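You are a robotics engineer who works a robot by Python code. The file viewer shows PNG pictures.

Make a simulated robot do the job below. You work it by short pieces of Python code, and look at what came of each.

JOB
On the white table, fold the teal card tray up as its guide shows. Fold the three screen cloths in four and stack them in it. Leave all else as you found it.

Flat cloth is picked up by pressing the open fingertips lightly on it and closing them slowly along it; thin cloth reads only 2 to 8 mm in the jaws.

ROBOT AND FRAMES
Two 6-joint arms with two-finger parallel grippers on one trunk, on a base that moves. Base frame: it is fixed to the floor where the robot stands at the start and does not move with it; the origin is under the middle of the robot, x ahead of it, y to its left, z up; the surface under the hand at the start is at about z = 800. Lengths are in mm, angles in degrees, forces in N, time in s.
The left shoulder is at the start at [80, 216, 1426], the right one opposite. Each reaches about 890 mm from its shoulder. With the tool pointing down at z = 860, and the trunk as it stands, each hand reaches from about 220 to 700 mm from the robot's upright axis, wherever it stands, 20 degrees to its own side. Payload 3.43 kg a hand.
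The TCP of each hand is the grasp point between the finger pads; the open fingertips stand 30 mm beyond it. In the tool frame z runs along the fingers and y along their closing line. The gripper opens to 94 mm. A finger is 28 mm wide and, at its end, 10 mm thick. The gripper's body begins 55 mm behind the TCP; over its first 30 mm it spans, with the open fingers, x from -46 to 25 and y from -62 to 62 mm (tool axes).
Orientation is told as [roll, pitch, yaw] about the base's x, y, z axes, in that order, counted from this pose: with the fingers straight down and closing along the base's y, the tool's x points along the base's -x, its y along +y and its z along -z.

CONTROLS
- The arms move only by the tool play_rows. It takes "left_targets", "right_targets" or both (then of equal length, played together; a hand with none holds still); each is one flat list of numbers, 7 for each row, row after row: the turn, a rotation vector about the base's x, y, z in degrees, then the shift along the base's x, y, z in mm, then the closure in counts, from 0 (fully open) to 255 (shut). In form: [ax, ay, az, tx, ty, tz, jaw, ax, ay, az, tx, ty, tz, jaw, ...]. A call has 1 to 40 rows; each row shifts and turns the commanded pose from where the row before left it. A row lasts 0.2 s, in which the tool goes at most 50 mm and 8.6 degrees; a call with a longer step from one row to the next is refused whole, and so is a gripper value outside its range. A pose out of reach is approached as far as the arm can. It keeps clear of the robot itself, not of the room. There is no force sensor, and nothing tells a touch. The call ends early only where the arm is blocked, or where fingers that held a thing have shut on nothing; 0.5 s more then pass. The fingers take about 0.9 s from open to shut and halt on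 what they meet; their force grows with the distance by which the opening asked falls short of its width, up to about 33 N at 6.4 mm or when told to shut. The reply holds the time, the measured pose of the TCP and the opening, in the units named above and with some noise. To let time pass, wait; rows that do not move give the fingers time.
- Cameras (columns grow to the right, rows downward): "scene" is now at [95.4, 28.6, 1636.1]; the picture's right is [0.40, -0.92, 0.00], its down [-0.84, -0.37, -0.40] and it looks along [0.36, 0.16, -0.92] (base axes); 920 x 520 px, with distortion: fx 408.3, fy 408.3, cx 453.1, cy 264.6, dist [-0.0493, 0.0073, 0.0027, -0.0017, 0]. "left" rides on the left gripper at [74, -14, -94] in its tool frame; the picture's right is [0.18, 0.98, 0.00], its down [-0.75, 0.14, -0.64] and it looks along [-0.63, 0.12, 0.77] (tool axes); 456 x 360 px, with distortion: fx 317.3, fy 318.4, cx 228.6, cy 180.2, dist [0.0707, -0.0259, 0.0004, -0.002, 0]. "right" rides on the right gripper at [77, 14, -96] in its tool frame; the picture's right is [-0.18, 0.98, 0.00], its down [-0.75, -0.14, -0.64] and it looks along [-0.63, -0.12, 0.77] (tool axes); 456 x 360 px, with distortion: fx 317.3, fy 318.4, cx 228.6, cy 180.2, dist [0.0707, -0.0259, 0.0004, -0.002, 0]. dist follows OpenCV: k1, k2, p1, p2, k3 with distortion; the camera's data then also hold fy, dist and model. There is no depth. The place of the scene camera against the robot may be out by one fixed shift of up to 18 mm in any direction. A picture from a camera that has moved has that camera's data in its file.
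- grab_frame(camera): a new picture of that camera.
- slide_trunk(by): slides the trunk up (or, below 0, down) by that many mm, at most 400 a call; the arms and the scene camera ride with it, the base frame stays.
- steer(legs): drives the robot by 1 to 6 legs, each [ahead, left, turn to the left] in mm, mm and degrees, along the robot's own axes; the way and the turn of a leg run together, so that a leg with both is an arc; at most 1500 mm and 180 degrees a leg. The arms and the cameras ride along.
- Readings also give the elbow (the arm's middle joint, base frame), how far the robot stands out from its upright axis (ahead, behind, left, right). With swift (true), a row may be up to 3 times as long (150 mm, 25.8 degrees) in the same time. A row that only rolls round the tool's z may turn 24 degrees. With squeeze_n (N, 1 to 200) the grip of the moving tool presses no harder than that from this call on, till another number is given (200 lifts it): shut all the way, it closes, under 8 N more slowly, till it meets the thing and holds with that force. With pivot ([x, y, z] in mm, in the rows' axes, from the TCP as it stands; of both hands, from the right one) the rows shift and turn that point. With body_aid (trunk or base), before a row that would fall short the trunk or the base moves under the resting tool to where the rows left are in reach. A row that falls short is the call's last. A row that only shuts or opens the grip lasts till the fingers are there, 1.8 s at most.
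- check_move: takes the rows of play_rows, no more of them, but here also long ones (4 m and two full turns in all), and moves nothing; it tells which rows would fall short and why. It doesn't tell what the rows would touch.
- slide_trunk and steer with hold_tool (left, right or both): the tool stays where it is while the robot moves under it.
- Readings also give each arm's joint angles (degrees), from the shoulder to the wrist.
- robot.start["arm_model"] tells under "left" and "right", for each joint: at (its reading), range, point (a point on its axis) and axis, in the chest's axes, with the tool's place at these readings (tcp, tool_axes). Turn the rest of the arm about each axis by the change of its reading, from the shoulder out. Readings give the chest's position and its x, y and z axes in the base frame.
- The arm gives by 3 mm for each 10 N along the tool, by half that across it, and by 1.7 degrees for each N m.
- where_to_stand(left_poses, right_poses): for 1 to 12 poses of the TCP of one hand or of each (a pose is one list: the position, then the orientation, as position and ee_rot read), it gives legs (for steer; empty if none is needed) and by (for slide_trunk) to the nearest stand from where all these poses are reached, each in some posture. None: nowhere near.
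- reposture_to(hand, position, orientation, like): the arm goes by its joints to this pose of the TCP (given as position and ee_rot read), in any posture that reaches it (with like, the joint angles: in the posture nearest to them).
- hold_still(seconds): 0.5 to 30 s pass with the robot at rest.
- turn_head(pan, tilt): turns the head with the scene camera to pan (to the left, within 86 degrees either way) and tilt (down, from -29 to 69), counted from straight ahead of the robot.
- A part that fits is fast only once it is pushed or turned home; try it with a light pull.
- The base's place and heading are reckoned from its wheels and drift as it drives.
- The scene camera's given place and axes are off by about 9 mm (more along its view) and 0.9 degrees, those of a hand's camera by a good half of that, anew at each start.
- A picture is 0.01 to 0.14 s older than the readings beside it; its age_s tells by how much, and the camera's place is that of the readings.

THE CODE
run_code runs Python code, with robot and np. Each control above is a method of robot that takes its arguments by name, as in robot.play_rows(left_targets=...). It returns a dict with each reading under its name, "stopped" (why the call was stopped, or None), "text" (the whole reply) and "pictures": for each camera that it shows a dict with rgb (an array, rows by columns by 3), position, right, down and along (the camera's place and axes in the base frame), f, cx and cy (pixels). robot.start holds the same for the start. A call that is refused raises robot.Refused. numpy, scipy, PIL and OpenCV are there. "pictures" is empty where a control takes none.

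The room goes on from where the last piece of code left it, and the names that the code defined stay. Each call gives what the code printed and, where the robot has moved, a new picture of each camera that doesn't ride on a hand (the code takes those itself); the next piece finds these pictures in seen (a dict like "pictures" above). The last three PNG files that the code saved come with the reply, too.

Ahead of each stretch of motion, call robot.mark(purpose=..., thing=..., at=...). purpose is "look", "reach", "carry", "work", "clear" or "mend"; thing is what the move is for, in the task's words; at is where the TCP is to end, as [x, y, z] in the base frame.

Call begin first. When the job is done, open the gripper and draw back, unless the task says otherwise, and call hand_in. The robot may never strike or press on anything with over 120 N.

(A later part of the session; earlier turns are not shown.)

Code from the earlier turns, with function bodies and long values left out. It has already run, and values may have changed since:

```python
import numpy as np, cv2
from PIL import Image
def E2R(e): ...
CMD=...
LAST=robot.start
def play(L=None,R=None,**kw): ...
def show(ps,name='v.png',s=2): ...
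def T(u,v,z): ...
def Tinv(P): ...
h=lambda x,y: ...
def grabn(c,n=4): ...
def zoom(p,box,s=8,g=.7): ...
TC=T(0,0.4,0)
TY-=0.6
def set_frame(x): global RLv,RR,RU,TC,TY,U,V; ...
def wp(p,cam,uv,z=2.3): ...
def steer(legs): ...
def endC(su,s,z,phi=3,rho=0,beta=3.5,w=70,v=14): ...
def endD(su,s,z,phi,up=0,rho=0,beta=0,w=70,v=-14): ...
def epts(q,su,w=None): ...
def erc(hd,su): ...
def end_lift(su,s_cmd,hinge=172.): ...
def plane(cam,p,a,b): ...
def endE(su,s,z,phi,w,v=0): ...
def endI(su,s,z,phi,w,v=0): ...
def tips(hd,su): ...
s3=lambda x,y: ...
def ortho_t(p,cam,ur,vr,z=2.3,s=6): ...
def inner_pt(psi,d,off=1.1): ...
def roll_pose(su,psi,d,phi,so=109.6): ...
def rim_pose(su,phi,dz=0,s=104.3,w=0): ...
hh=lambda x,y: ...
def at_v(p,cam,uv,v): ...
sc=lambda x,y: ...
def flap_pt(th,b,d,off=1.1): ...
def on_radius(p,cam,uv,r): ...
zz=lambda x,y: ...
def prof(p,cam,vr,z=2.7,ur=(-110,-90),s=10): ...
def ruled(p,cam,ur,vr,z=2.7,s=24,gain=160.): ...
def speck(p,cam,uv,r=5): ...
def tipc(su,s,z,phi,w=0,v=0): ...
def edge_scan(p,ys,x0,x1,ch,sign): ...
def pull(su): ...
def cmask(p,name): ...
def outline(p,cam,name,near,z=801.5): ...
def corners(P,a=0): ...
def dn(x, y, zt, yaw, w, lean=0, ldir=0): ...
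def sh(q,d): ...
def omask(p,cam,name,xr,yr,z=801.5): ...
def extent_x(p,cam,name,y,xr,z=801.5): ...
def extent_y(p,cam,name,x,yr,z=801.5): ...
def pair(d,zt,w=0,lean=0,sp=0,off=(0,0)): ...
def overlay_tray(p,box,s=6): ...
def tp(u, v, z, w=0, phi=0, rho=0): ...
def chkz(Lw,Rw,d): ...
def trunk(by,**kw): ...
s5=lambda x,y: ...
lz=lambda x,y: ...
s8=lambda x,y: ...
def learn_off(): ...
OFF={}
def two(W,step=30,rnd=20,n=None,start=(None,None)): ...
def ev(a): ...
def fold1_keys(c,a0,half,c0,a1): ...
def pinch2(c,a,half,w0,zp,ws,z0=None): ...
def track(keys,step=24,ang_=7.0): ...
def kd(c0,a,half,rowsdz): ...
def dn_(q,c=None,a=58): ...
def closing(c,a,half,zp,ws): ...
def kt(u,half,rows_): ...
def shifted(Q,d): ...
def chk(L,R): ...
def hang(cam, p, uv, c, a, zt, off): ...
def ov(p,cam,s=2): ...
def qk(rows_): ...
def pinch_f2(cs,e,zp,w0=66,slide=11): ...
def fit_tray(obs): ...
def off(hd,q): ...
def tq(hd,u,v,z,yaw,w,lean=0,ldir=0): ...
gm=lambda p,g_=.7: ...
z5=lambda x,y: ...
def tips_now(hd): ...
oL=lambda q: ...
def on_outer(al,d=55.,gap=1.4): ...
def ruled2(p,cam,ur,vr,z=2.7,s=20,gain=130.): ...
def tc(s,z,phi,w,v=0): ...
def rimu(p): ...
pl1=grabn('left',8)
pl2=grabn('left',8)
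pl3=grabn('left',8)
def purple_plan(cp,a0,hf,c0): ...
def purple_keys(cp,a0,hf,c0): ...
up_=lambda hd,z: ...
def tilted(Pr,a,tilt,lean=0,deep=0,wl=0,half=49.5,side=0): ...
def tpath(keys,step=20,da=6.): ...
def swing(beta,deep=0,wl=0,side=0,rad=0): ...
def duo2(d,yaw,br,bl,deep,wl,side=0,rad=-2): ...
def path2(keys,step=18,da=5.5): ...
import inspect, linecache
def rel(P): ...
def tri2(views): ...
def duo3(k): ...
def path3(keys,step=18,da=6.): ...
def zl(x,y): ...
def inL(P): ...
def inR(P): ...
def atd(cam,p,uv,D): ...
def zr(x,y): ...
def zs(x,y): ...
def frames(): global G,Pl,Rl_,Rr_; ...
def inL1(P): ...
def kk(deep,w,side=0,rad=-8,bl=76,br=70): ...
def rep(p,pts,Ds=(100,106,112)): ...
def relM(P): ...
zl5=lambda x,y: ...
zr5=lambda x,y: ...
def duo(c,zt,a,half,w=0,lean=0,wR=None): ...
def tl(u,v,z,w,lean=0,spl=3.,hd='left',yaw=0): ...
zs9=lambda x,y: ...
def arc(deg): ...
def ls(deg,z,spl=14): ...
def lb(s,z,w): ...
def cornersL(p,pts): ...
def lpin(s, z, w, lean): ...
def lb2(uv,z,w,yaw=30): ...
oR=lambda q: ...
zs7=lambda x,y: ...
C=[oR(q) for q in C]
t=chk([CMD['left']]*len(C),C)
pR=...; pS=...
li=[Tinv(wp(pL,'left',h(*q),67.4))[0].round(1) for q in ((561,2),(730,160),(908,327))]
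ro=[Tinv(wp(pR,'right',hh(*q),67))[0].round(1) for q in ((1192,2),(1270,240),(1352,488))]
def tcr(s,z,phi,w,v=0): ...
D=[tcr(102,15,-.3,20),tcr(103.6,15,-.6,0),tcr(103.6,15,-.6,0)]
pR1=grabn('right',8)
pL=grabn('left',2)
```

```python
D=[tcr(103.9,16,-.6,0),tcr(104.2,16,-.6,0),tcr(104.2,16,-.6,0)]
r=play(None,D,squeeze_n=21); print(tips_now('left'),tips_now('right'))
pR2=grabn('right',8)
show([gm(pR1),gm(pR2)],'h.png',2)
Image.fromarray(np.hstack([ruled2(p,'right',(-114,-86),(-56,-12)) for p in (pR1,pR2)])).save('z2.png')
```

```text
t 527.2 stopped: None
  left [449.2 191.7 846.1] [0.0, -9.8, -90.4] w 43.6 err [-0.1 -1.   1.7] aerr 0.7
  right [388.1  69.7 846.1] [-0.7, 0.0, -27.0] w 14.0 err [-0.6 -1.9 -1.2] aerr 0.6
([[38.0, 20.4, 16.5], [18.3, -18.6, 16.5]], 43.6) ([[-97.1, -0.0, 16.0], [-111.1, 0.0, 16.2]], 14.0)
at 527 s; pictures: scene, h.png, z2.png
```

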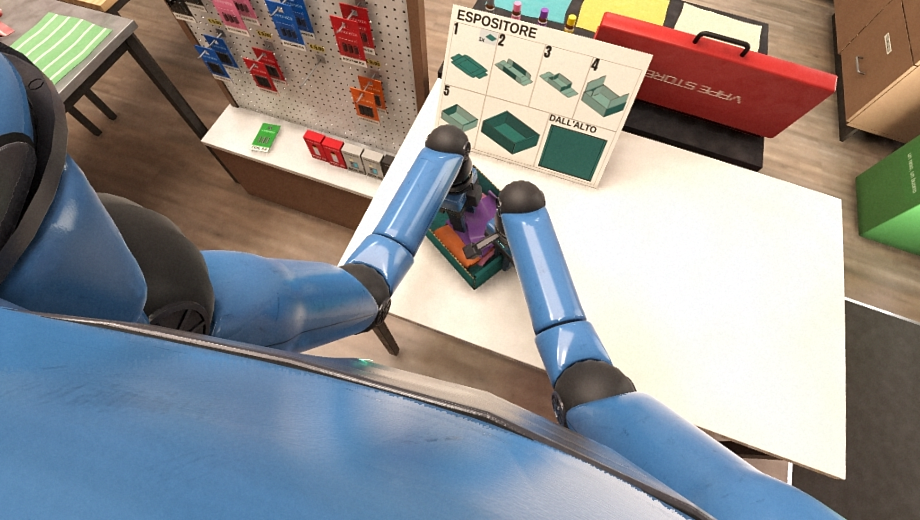

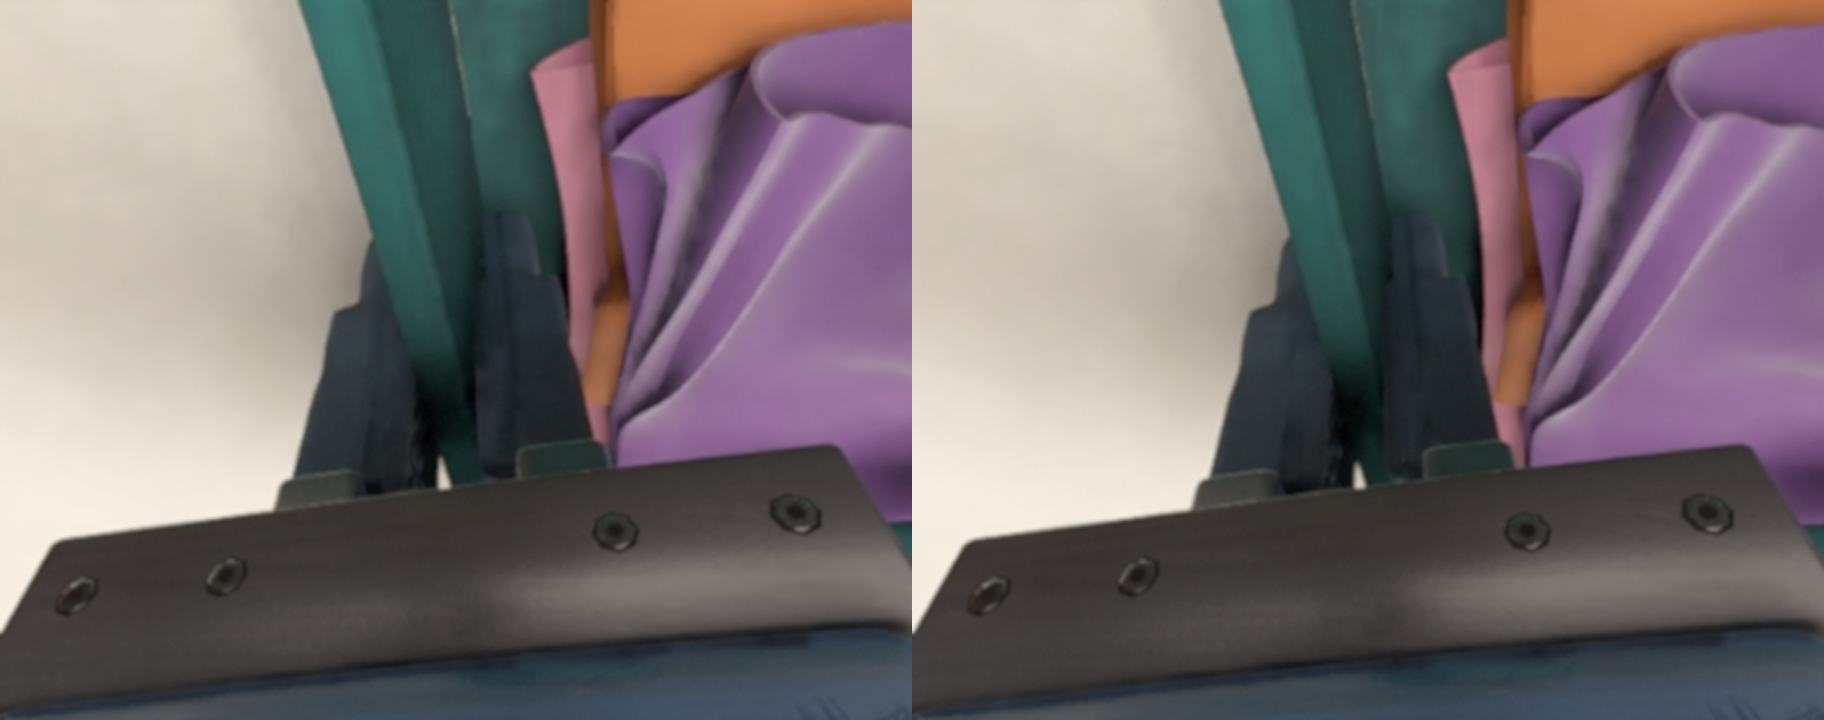

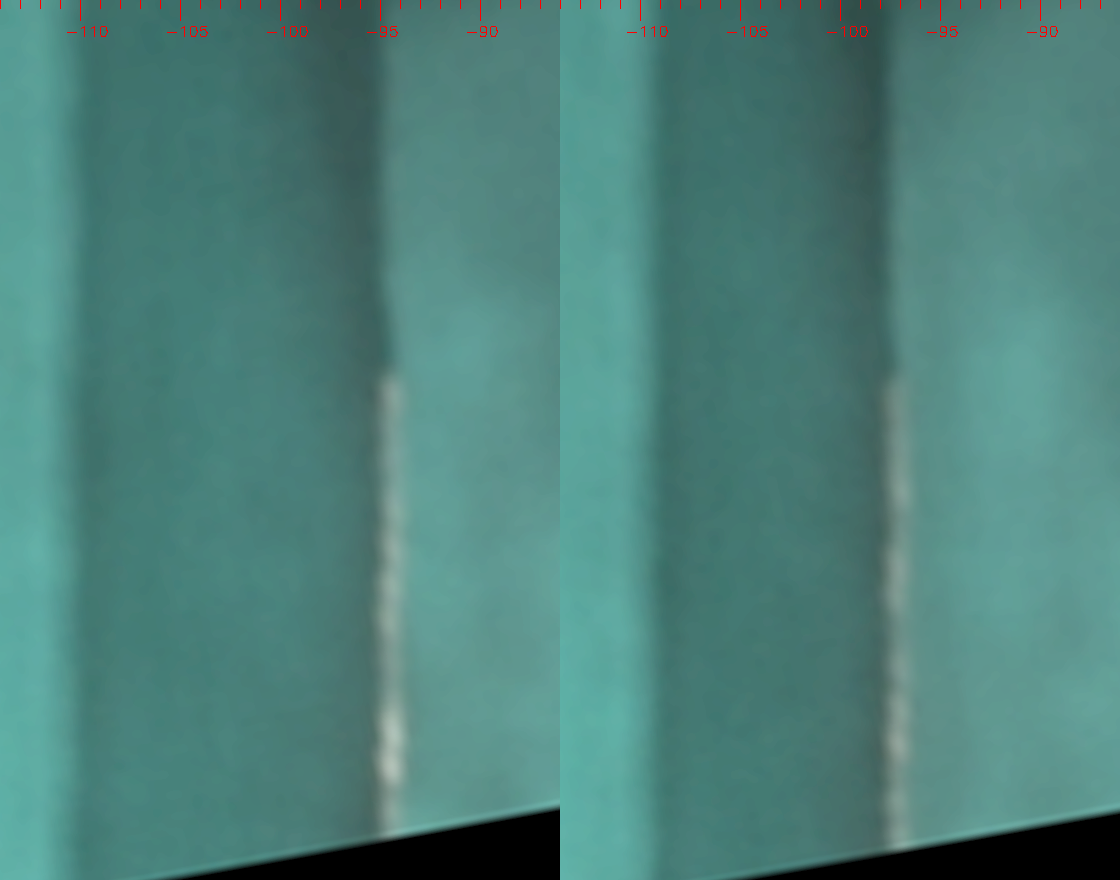

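```python
print([np.round(p['position']) for p in (pl1,pl2,pl3)])
ims=[zoom(p,(170,0,290,250),3,.55) for p in (pl1,pl2,pl3)]+[zoom(pR2,(150,0,270,250),3,.55)]
Image.fromarray(np.hstack(ims)).save('z.png')
ims=[zoom(p,(200,0,245,70),9,.5) for p in (pl1,pl2,pl3)]+[zoom(pR2,(200,0,245,70),9,.5)]
Image.fromarray(np.hstack(ims)).save('z2.png')
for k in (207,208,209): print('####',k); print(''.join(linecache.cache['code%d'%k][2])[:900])
```

```text
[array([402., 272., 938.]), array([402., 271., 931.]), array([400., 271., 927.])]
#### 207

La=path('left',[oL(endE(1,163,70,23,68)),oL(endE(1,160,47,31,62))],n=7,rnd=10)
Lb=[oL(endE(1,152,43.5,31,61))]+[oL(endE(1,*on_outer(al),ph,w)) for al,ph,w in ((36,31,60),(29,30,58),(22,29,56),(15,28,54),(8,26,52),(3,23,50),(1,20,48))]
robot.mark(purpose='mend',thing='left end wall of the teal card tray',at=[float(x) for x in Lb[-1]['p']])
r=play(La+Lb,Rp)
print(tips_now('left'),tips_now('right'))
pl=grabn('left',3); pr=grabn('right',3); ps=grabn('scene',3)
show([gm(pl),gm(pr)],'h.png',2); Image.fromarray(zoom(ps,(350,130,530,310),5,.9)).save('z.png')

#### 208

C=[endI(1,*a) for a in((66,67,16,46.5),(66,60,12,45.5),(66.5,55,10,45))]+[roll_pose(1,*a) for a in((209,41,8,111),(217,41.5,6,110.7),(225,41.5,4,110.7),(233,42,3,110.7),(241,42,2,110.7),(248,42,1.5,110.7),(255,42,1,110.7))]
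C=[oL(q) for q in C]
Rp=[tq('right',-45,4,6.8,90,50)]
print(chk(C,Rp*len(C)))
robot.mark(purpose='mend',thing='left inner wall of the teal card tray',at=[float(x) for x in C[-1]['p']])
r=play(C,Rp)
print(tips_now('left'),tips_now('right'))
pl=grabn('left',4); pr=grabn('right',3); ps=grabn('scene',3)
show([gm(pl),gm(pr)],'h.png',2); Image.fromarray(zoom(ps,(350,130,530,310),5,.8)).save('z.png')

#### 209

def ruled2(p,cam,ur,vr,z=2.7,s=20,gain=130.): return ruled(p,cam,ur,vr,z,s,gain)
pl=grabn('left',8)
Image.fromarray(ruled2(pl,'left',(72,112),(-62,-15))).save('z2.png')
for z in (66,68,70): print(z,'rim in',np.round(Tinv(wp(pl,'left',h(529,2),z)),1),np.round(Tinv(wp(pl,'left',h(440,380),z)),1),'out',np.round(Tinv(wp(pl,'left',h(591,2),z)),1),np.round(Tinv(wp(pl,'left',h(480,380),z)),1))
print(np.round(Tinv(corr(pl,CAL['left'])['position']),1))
at 527 s; pictures: z.png, z2.png
```

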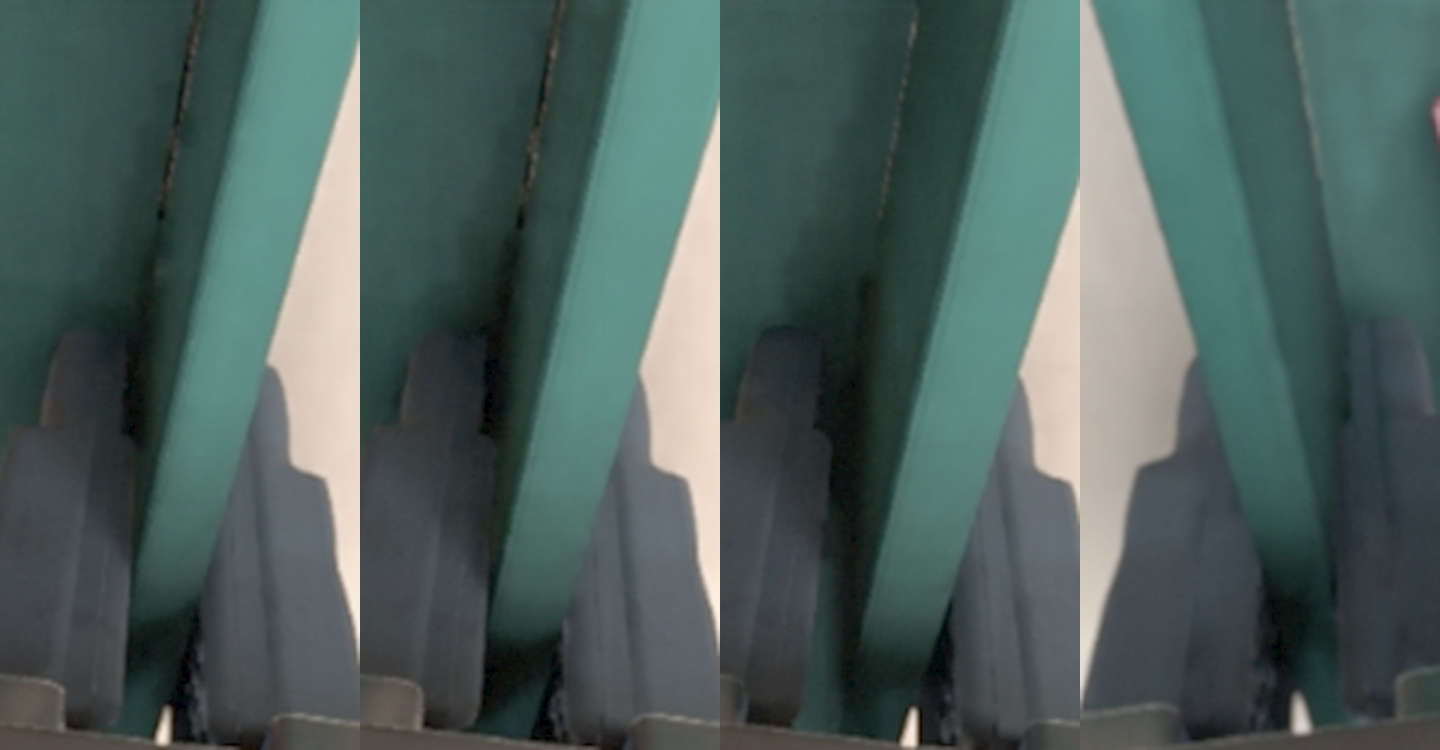

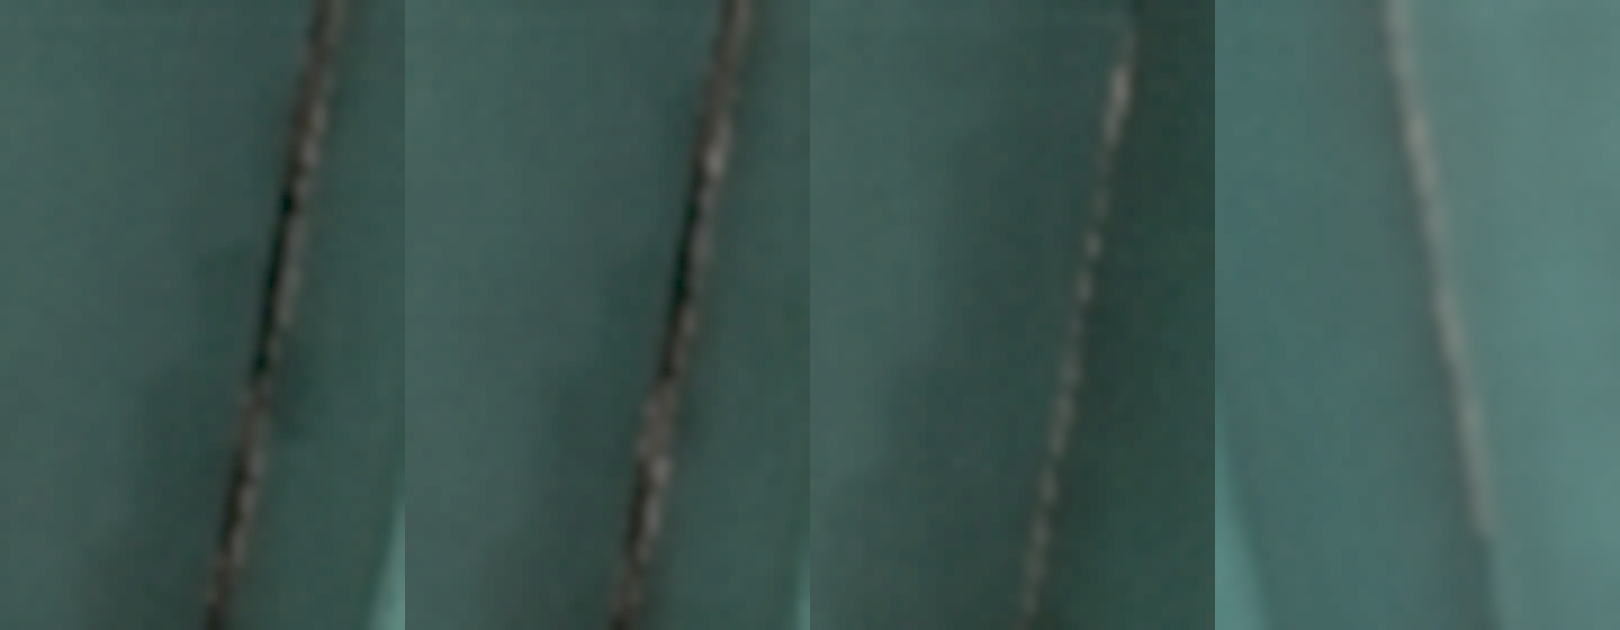

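```python
D=[tcr(104.7,16,-.6,0),tcr(105,16,-.6,0),tcr(105,16,-.6,0),tcr(105,16,-.6,0)]
r=play(None,D,squeeze_n=28); print(tips_now('left'),tips_now('right'))
pR3=grabn('right',8)
Image.fromarray(np.hstack([zoom(p,(200,0,245,70),9,.5) for p in (pR2,pR3)])).save('z.png')
Image.fromarray(np.hstack([ruled2(p,'right',(-114,-86),(-56,-12)) for p in (pR2,pR3)])).save('z2.png')
```

```text
t 528.3 stopped: None
  left [449.1 191.6 846.1] [0.0, -9.8, -90.4] w 43.6 err [-0.2 -1.1  1.7] aerr 0.7
  right [387.9  69.1 845.9] [-0.7, 0.1, -27.1] w 13.0 err [-0.4 -1.8 -1.4] aerr 0.5
([[37.8, 20.3, 16.5], [18.2, -18.6, 16.5]], 43.6) ([[-98.2, 0.0, 15.8], [-111.2, 0.1, 16.0]], 13.0)
at 528 s; pictures: scene, z.png, z2.png
```

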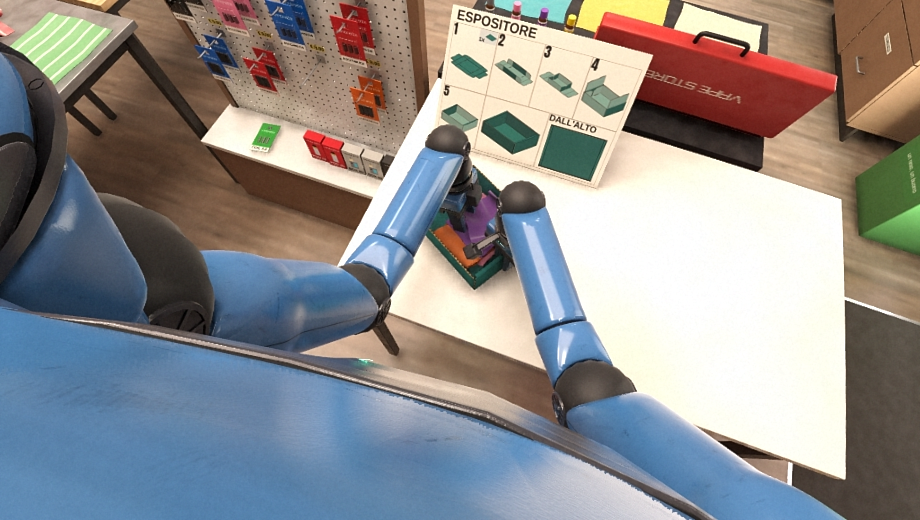

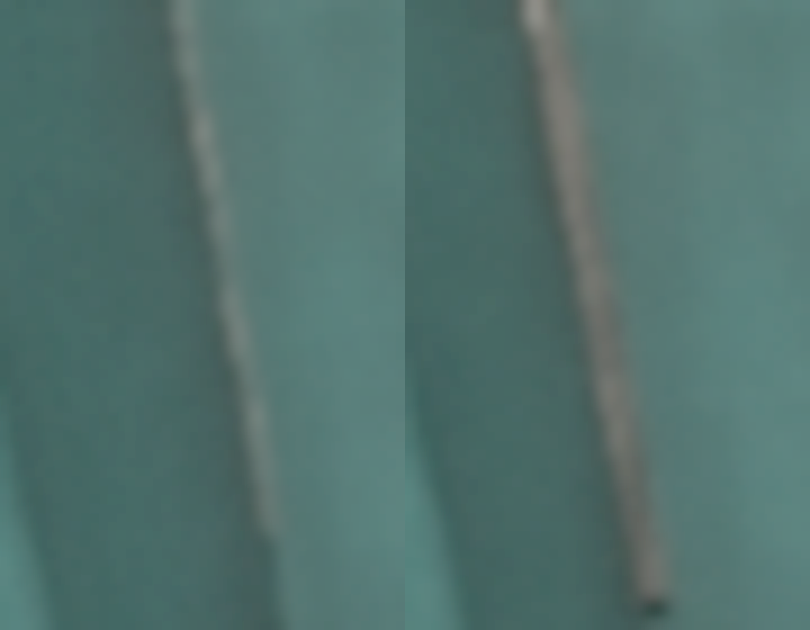

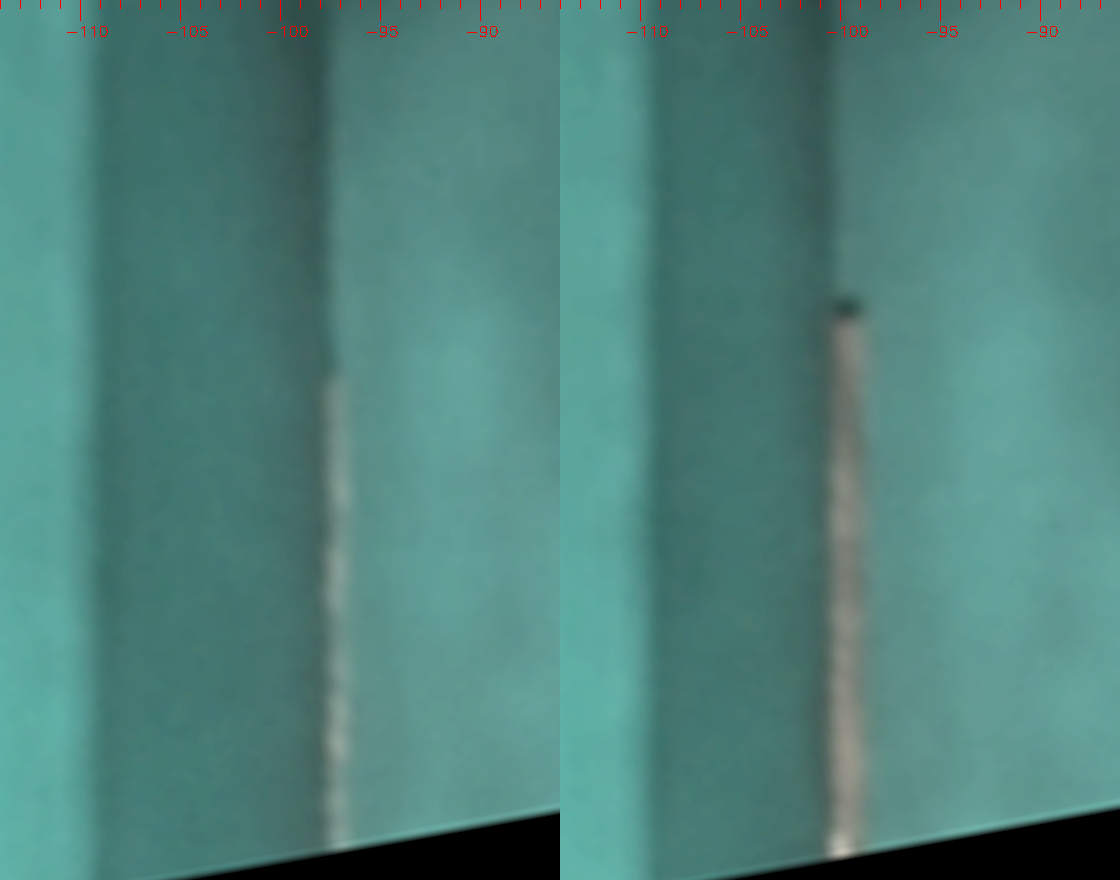

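```python
D=[tcr(105,z,-.6,0) for z in (15.5,13,10,7,4,2,2)]
r=play(None,D,squeeze_n=13); print(tips_now('right'))
pR4=grabn('right',8)
D=[tcr(104.5,3.5,-.6,21),tcr(104.5,5.5,-.6,21)]
r=play(None,D); print(tips_now('right'))
pR5=grabn('right',8)
Image.fromarray(np.hstack([zoom(p,(195,0,245,70),9,.5) for p in (pR3,pR4,pR5)])).save('z.png')
Image.fromarray(np.hstack([ruled2(p,'right',(-114,-88),(-56,-12)) for p in (pR3,pR4,pR5)])).save('z2.png')
```

```text
t 529.9 stopped: None
  left [448.5 191.5 846.2] [0.1, -9.8, -90.4] w 43.6 err [-0.8 -1.2  1.8] aerr 0.7
  right [388.2  69.5 838. ] [-0.8, -0.2, -27.2] w 13.7 err [-0.1 -1.4  4.7] aerr 0.7
([[-97.5, 0.3, 7.9], [-111.1, 0.3, 8.1]], 13.7)
t 530.8 stopped: None
  left [449.1 191.7 846.1] [0.0, -9.9, -90.4] w 43.6 err [-0.2 -1.   1.7] aerr 0.6
  right [388.2  69.7 835.7] [-1.1, 0.1, -27.2] w 21.6 err [-0.3 -1.7 -1.1] aerr 0.4
([[-93.5, 0.0, 5.5], [-115.1, 0.0, 5.9]], 21.6)
at 531 s; pictures: scene, z.png, z2.png
```

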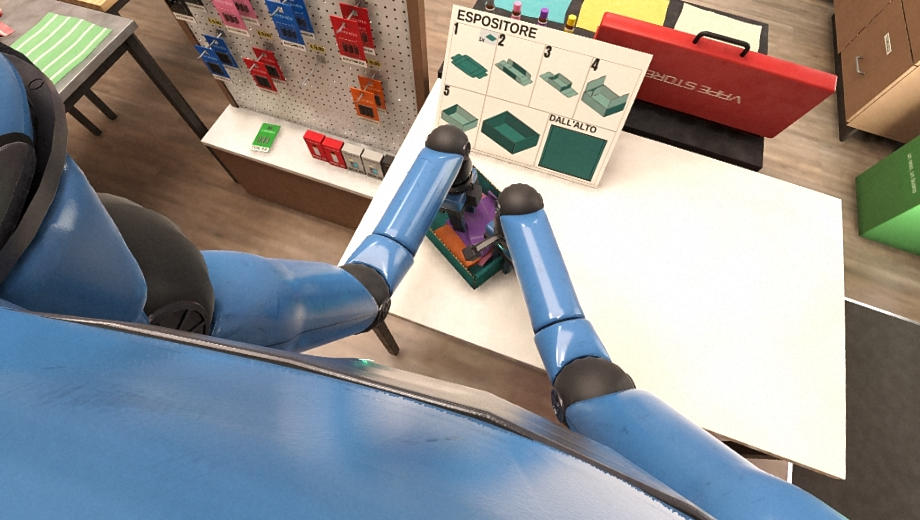

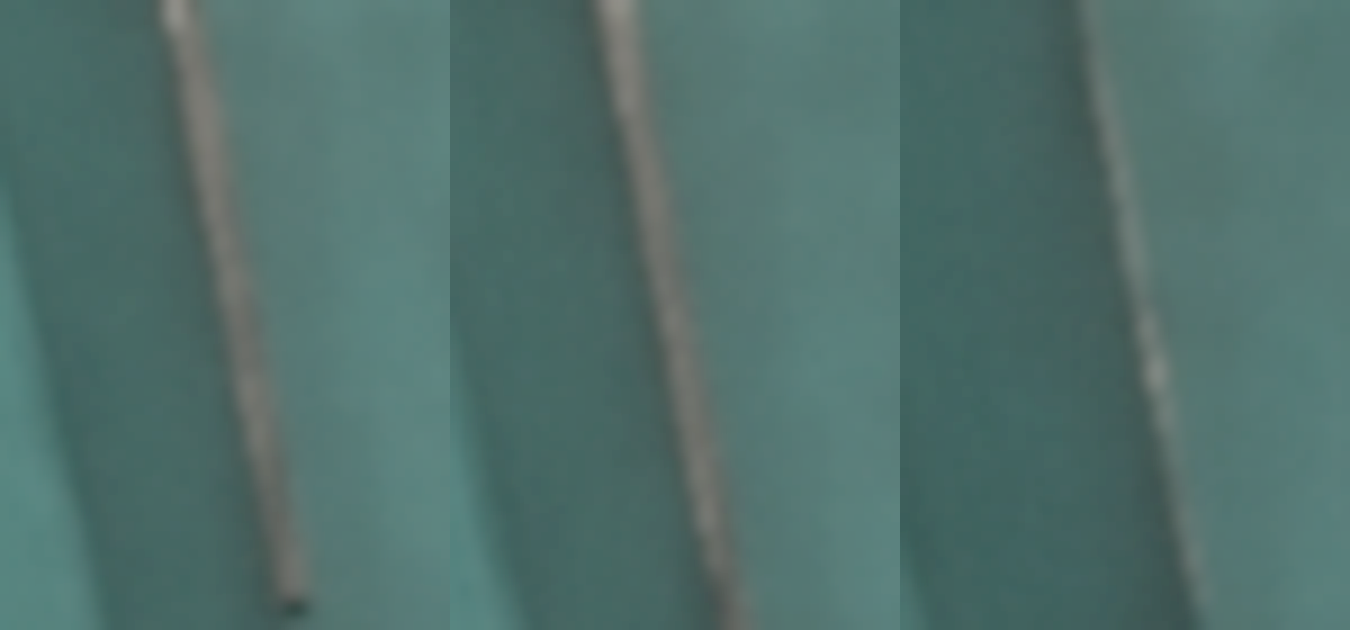

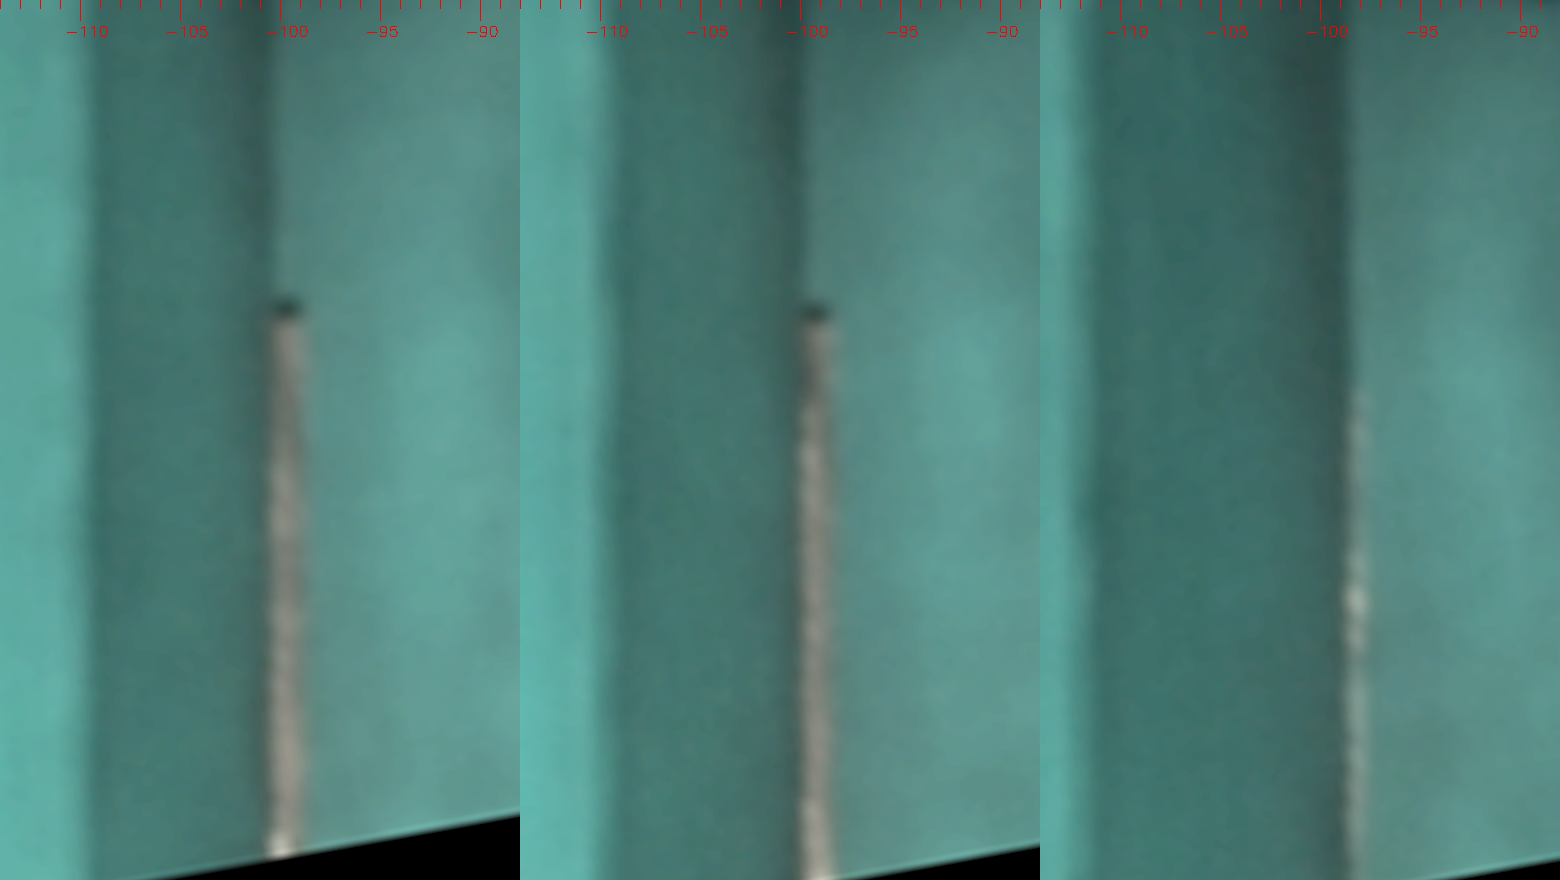

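```python
set_frame([*T(-1.1,0,0)[:2],TY])
OFF['right']=(np.array(LAST['right_position'])-CMD['right']['p'],E2R(LAST['right_ee_rot'])@CMD['right']['R'].T)
H1=[tcr(s,z,ph,w,0) for s,z,ph,w in((103.4,13,-.6,22),(103.6,30,-1.2,22),(103.6,52,-3,22),(103.3,71,-6,22),(102,78,-8,12),(99.3,77,-10,0),(98.8,74,-10,0))]
H2=[tcr(s,z,-10,0,0) for s,z in((99.2,69),(99.6,65),(100,61),(100.4,57),(100.4,57))]
t=chk([CMD['left']]*12,H1+H2); print(t)
if 'every row' in t:
    robot.mark(purpose='mend',thing='top of the right inner wall of the teal card tray',at=[float(x) for x in H2[-1]['p']])
    r=play(None,H1,squeeze_n=200); print(tips_now('right'))
    pR6=grabn('right',6)
    px=pR6['rgb'][5:25,120:150].mean((0,1)); print(px)
    if px[0]>130:
        r=play(None,H2); print(tips_now('right'))
        pR7=grabn('right',6); show([gm(pR6),gm(pR7)],'h.png',2)
        Image.fromarray(np.hstack([ruled2(p,'right',(-110,-88),(-50,-15)) for p in (pR6,pR7)]+[ruled2(p,'right',(-110,-88),(22,57)) for p in (pR6,pR7)])).save('z2.png')
    else: show([gm(pR6)],'h.png',2)
```

```text
every row is in reach
t 532.5 stopped: None
  left [449.1 191.7 846.1] [0.0, -9.9, -90.4] w 43.6 err [-0.2 -1.   1.7] aerr 0.6
  right [392.6  77.7 904.3] [-9.8, 0.1, -27.0] w 0.0 err [ 0.  -1.7 -0.4] aerr 0.3
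([[-98.6, 0.3, 74.7], [-98.6, 0.3, 74.7]], 0.0)
[202.135      189.33166667 171.82666667]
t 533.6 stopped: None
  left [448.1 191.6 846.6] [0.1, -9.8, -90.4] w 43.6 err [-1.2 -1.1  2.2] aerr 0.7
  right [392.3  77.7 895.2] [-9.6, 0.0, -27.0] w 0.0 err [ 0.4 -0.3  7.5] aerr 0.5
([[-98.6, 0.1, 65.6], [-98.6, 0.1, 65.6]], 0.0)
at 534 s; pictures: scene, h.png, z2.png
```

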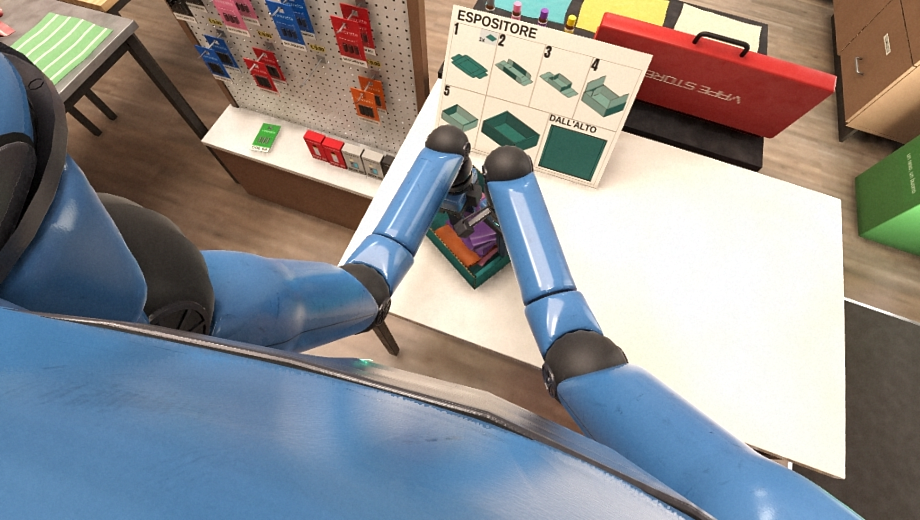

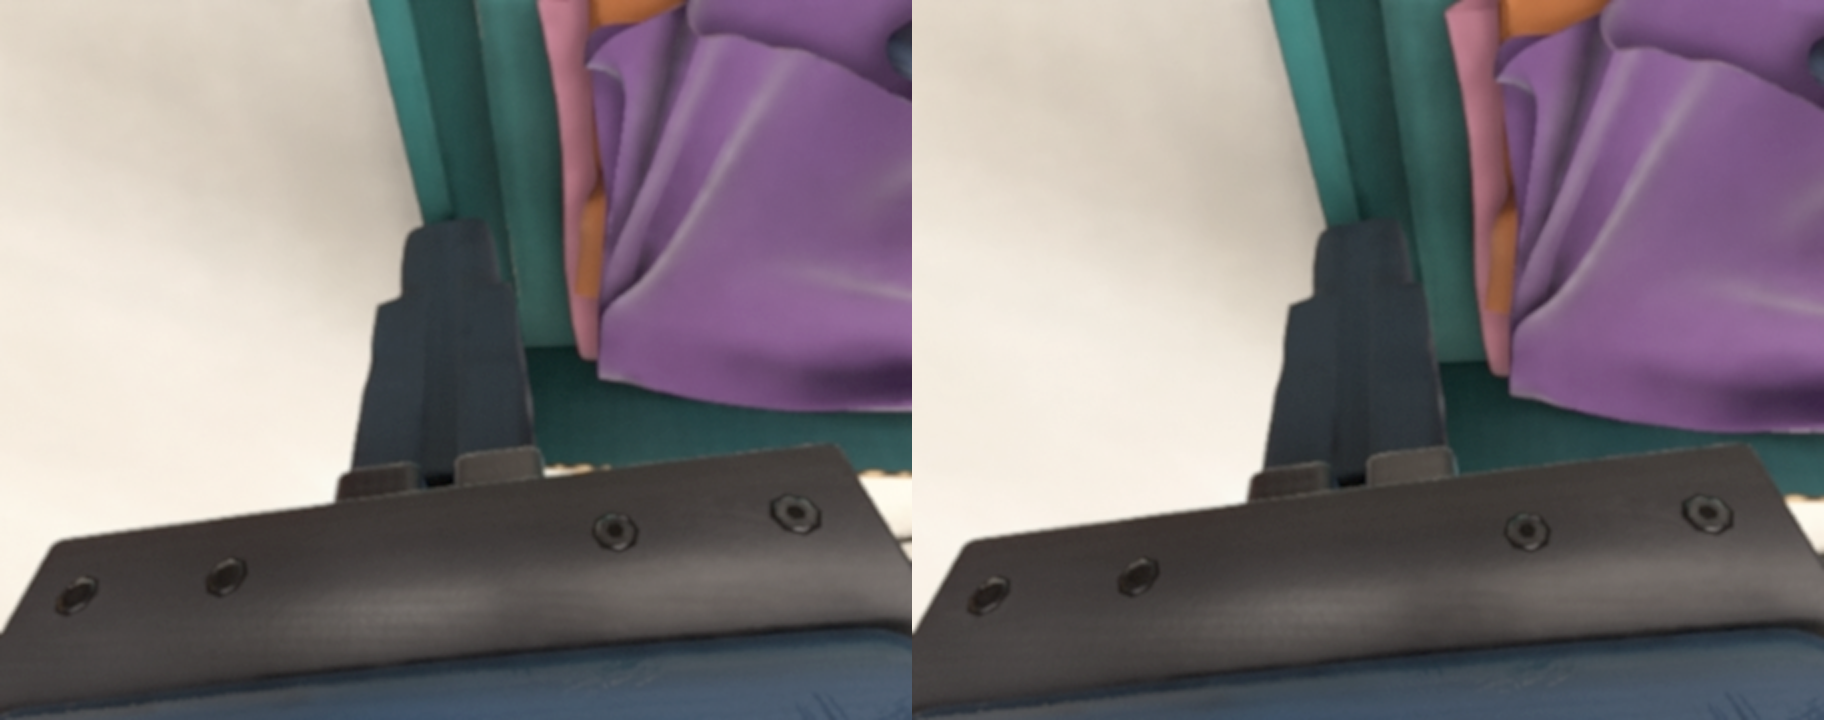

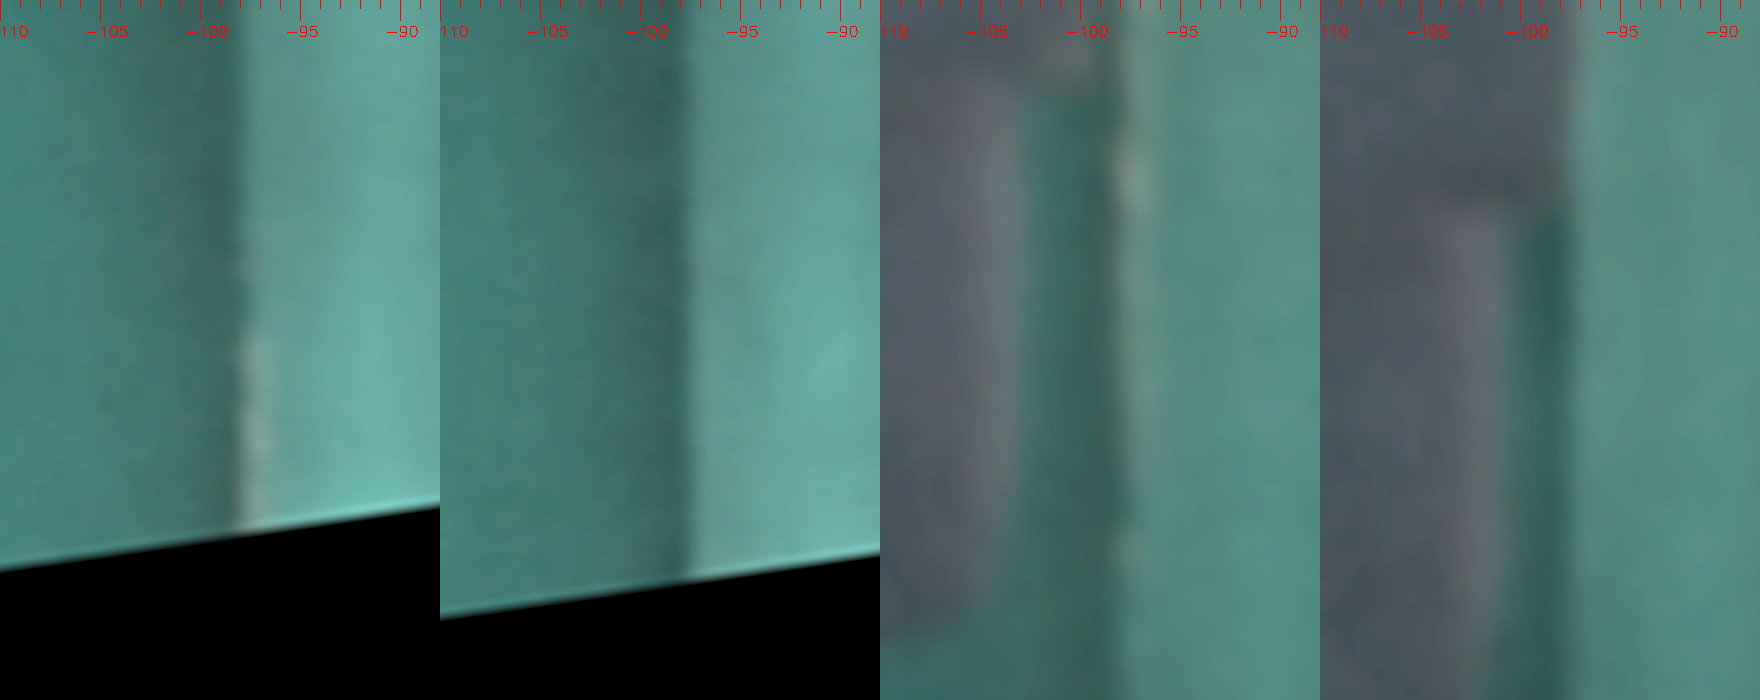

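```python
P1=[tcr(s,z,p,w) for s,z,p,w in((100.2,66,-8,0),(101.5,73,-5,22),(103.2,73,-2,22))]
P2=[tcr(s,z,p,w) for s,z,p,w in((103.6,68,0,22),(103.6,59,0,22),(105.5,55,0,22),(108.5,55,0,22),(111.2,55,0,22))]
robot.mark(purpose='work',thing='right end wall of the teal card tray, light pull on the tabs',at=[float(x) for x in P2[-1]['p']])
r=play(None,P1); pR8=grabn('right',8)
r=play(None,P2); print(tips_now('left'),tips_now('right'))
pR9=grabn('right',8); pL=grabn('left',3); show([gm(pR8),gm(pR9)],'h.png',2)
Image.fromarray(np.hstack([ruled2(p,'right',(-112,-88),(-50,-15)) for p in (pR6,pR7,pR8,pR9)])).save('z2.png')
```

```text
t 534.9 stopped: None
  left [449.4 191.7 845.9] [0.0, -9.9, -90.4] w 43.6 err [ 0.1 -1.   1.5] aerr 0.6
  right [388.7  70.1 903. ] [-1.8, 0.0, -26.9] w 22.0 err [ 0.  -1.7 -1.1] aerr 0.4
t 536.2 stopped: None
  left [449.1 191.6 846. ] [0.0, -9.9, -90.4] w 43.6 err [-0.2 -1.1  1.6] aerr 0.6
  right [384.3  61.8 885.3] [0.1, -0.3, -27.0] w 22.0 err [-0.2 -2.  -0.8] aerr 0.6
([[38.9, 20.3, 16.4], [19.2, -18.6, 16.4]], 43.6) ([[-100.4, 0.3, 55.3], [-122.4, 0.4, 55.3]], 22.0)
at 536 s; pictures: scene, h.png, z2.png
```

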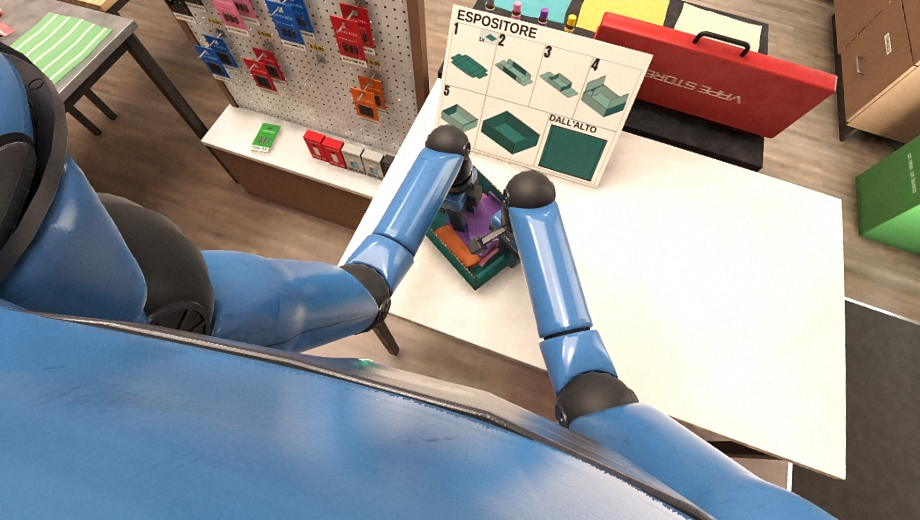

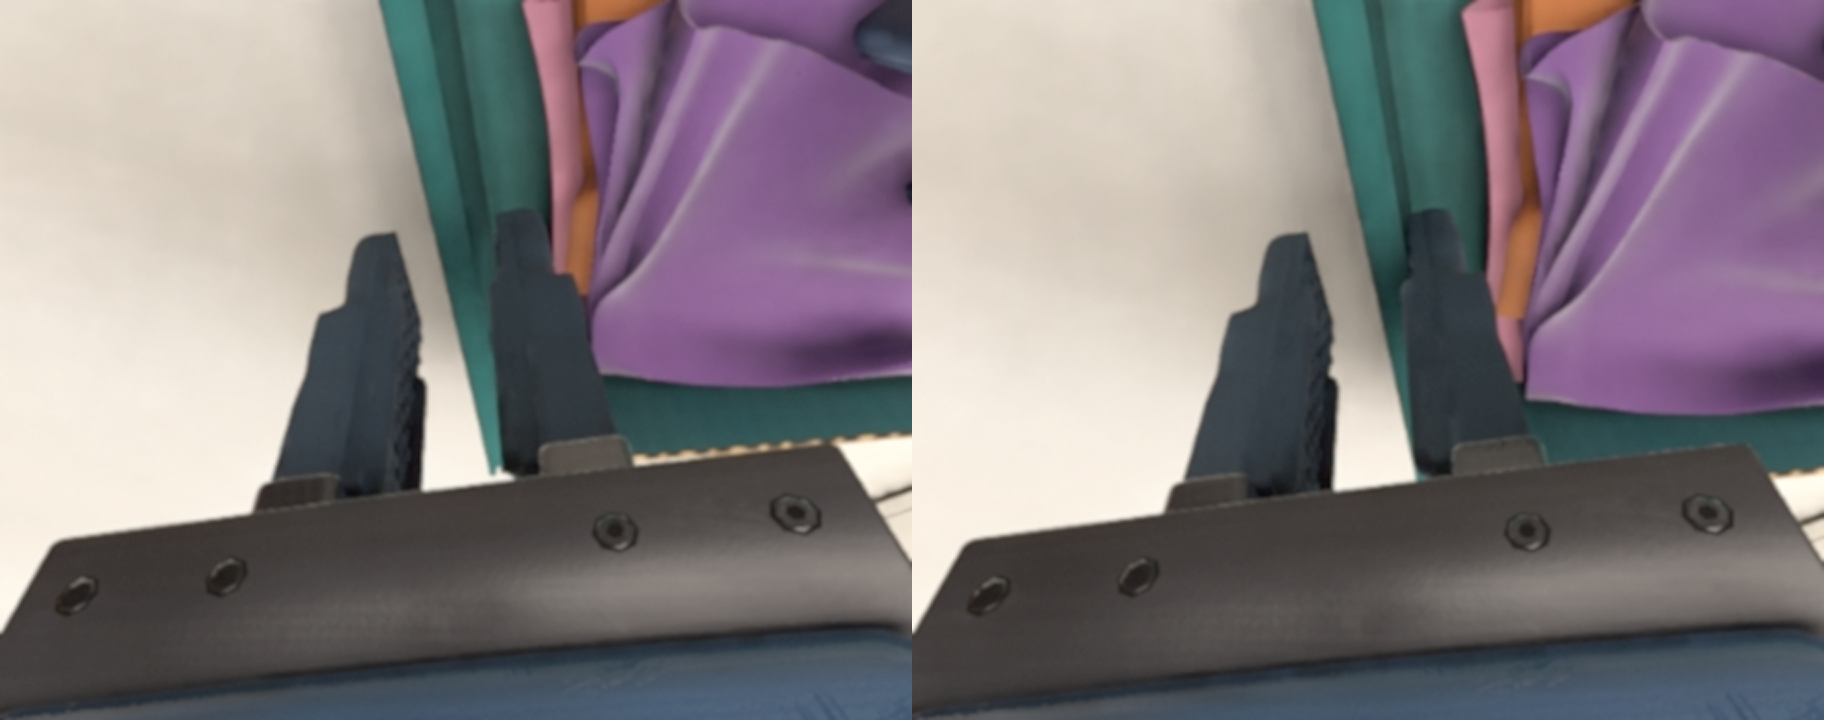

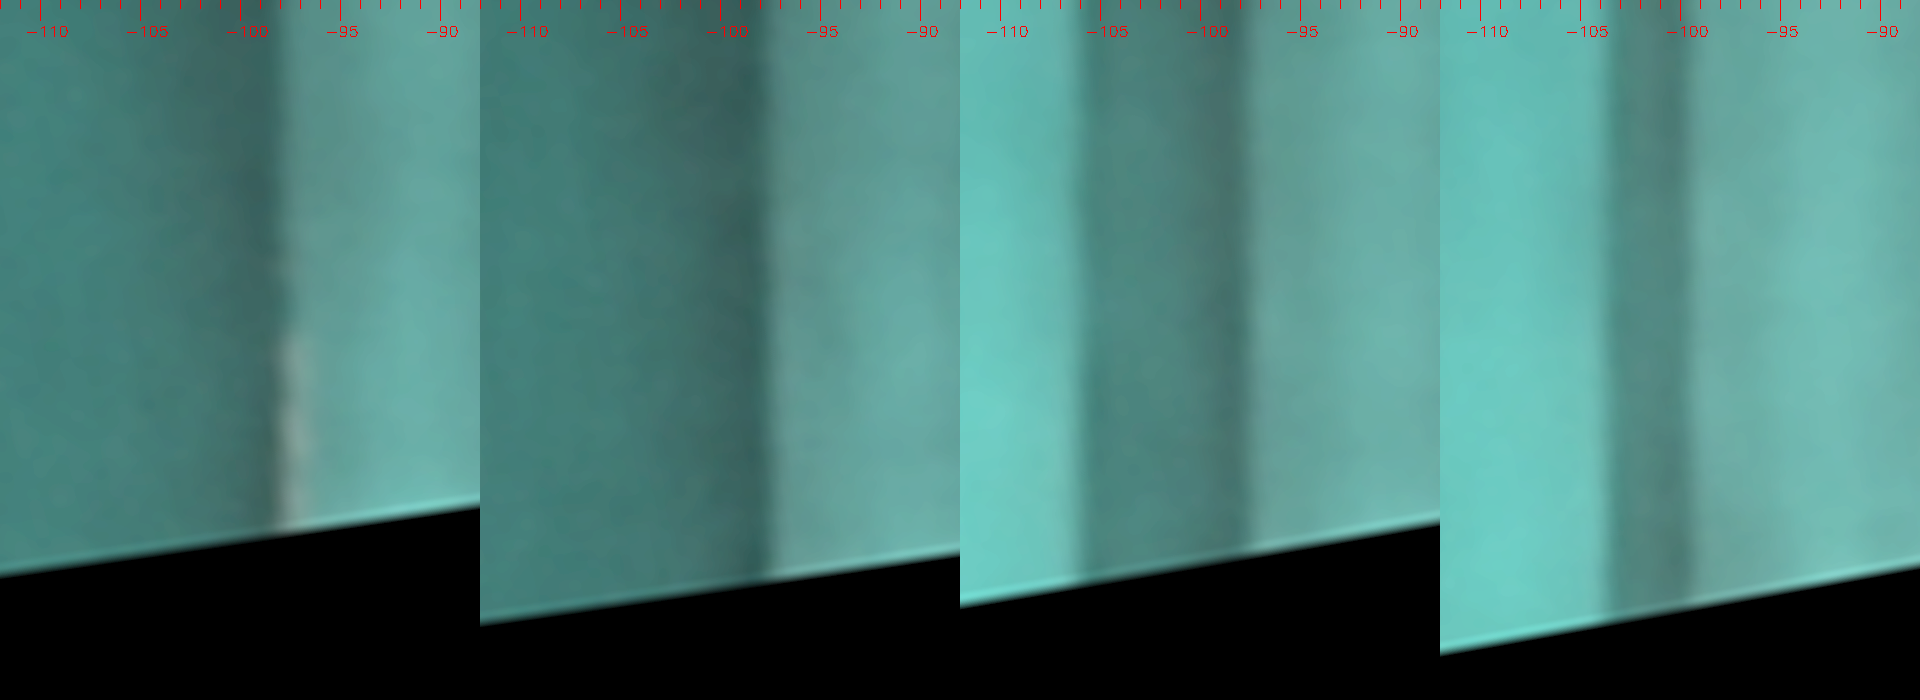

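```python
set_frame([*T(-1.9,0,0)[:2],TY]); print(TC,TY)
import re
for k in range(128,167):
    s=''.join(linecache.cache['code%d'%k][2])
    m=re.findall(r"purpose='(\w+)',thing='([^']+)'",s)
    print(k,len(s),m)
```

```text
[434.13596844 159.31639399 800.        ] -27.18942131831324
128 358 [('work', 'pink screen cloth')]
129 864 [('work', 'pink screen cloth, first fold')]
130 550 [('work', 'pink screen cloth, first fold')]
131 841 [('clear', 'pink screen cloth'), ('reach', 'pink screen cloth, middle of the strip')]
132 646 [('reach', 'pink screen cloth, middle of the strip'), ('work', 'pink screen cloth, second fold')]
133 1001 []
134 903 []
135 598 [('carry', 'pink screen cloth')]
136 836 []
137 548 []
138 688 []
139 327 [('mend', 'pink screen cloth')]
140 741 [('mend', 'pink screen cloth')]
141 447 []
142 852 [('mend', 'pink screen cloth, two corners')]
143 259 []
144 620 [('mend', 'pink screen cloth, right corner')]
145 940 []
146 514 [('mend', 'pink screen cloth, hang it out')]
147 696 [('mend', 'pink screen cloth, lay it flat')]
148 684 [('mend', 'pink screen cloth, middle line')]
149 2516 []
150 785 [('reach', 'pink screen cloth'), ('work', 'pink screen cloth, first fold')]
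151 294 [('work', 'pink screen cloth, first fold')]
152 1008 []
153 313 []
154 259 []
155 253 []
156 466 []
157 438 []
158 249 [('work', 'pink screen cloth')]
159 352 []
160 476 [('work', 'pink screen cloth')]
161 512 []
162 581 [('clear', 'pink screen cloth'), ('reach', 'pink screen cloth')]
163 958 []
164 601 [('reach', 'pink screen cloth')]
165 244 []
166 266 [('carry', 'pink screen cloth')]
at 536 s; pictures: none, as the robot has not moved
```

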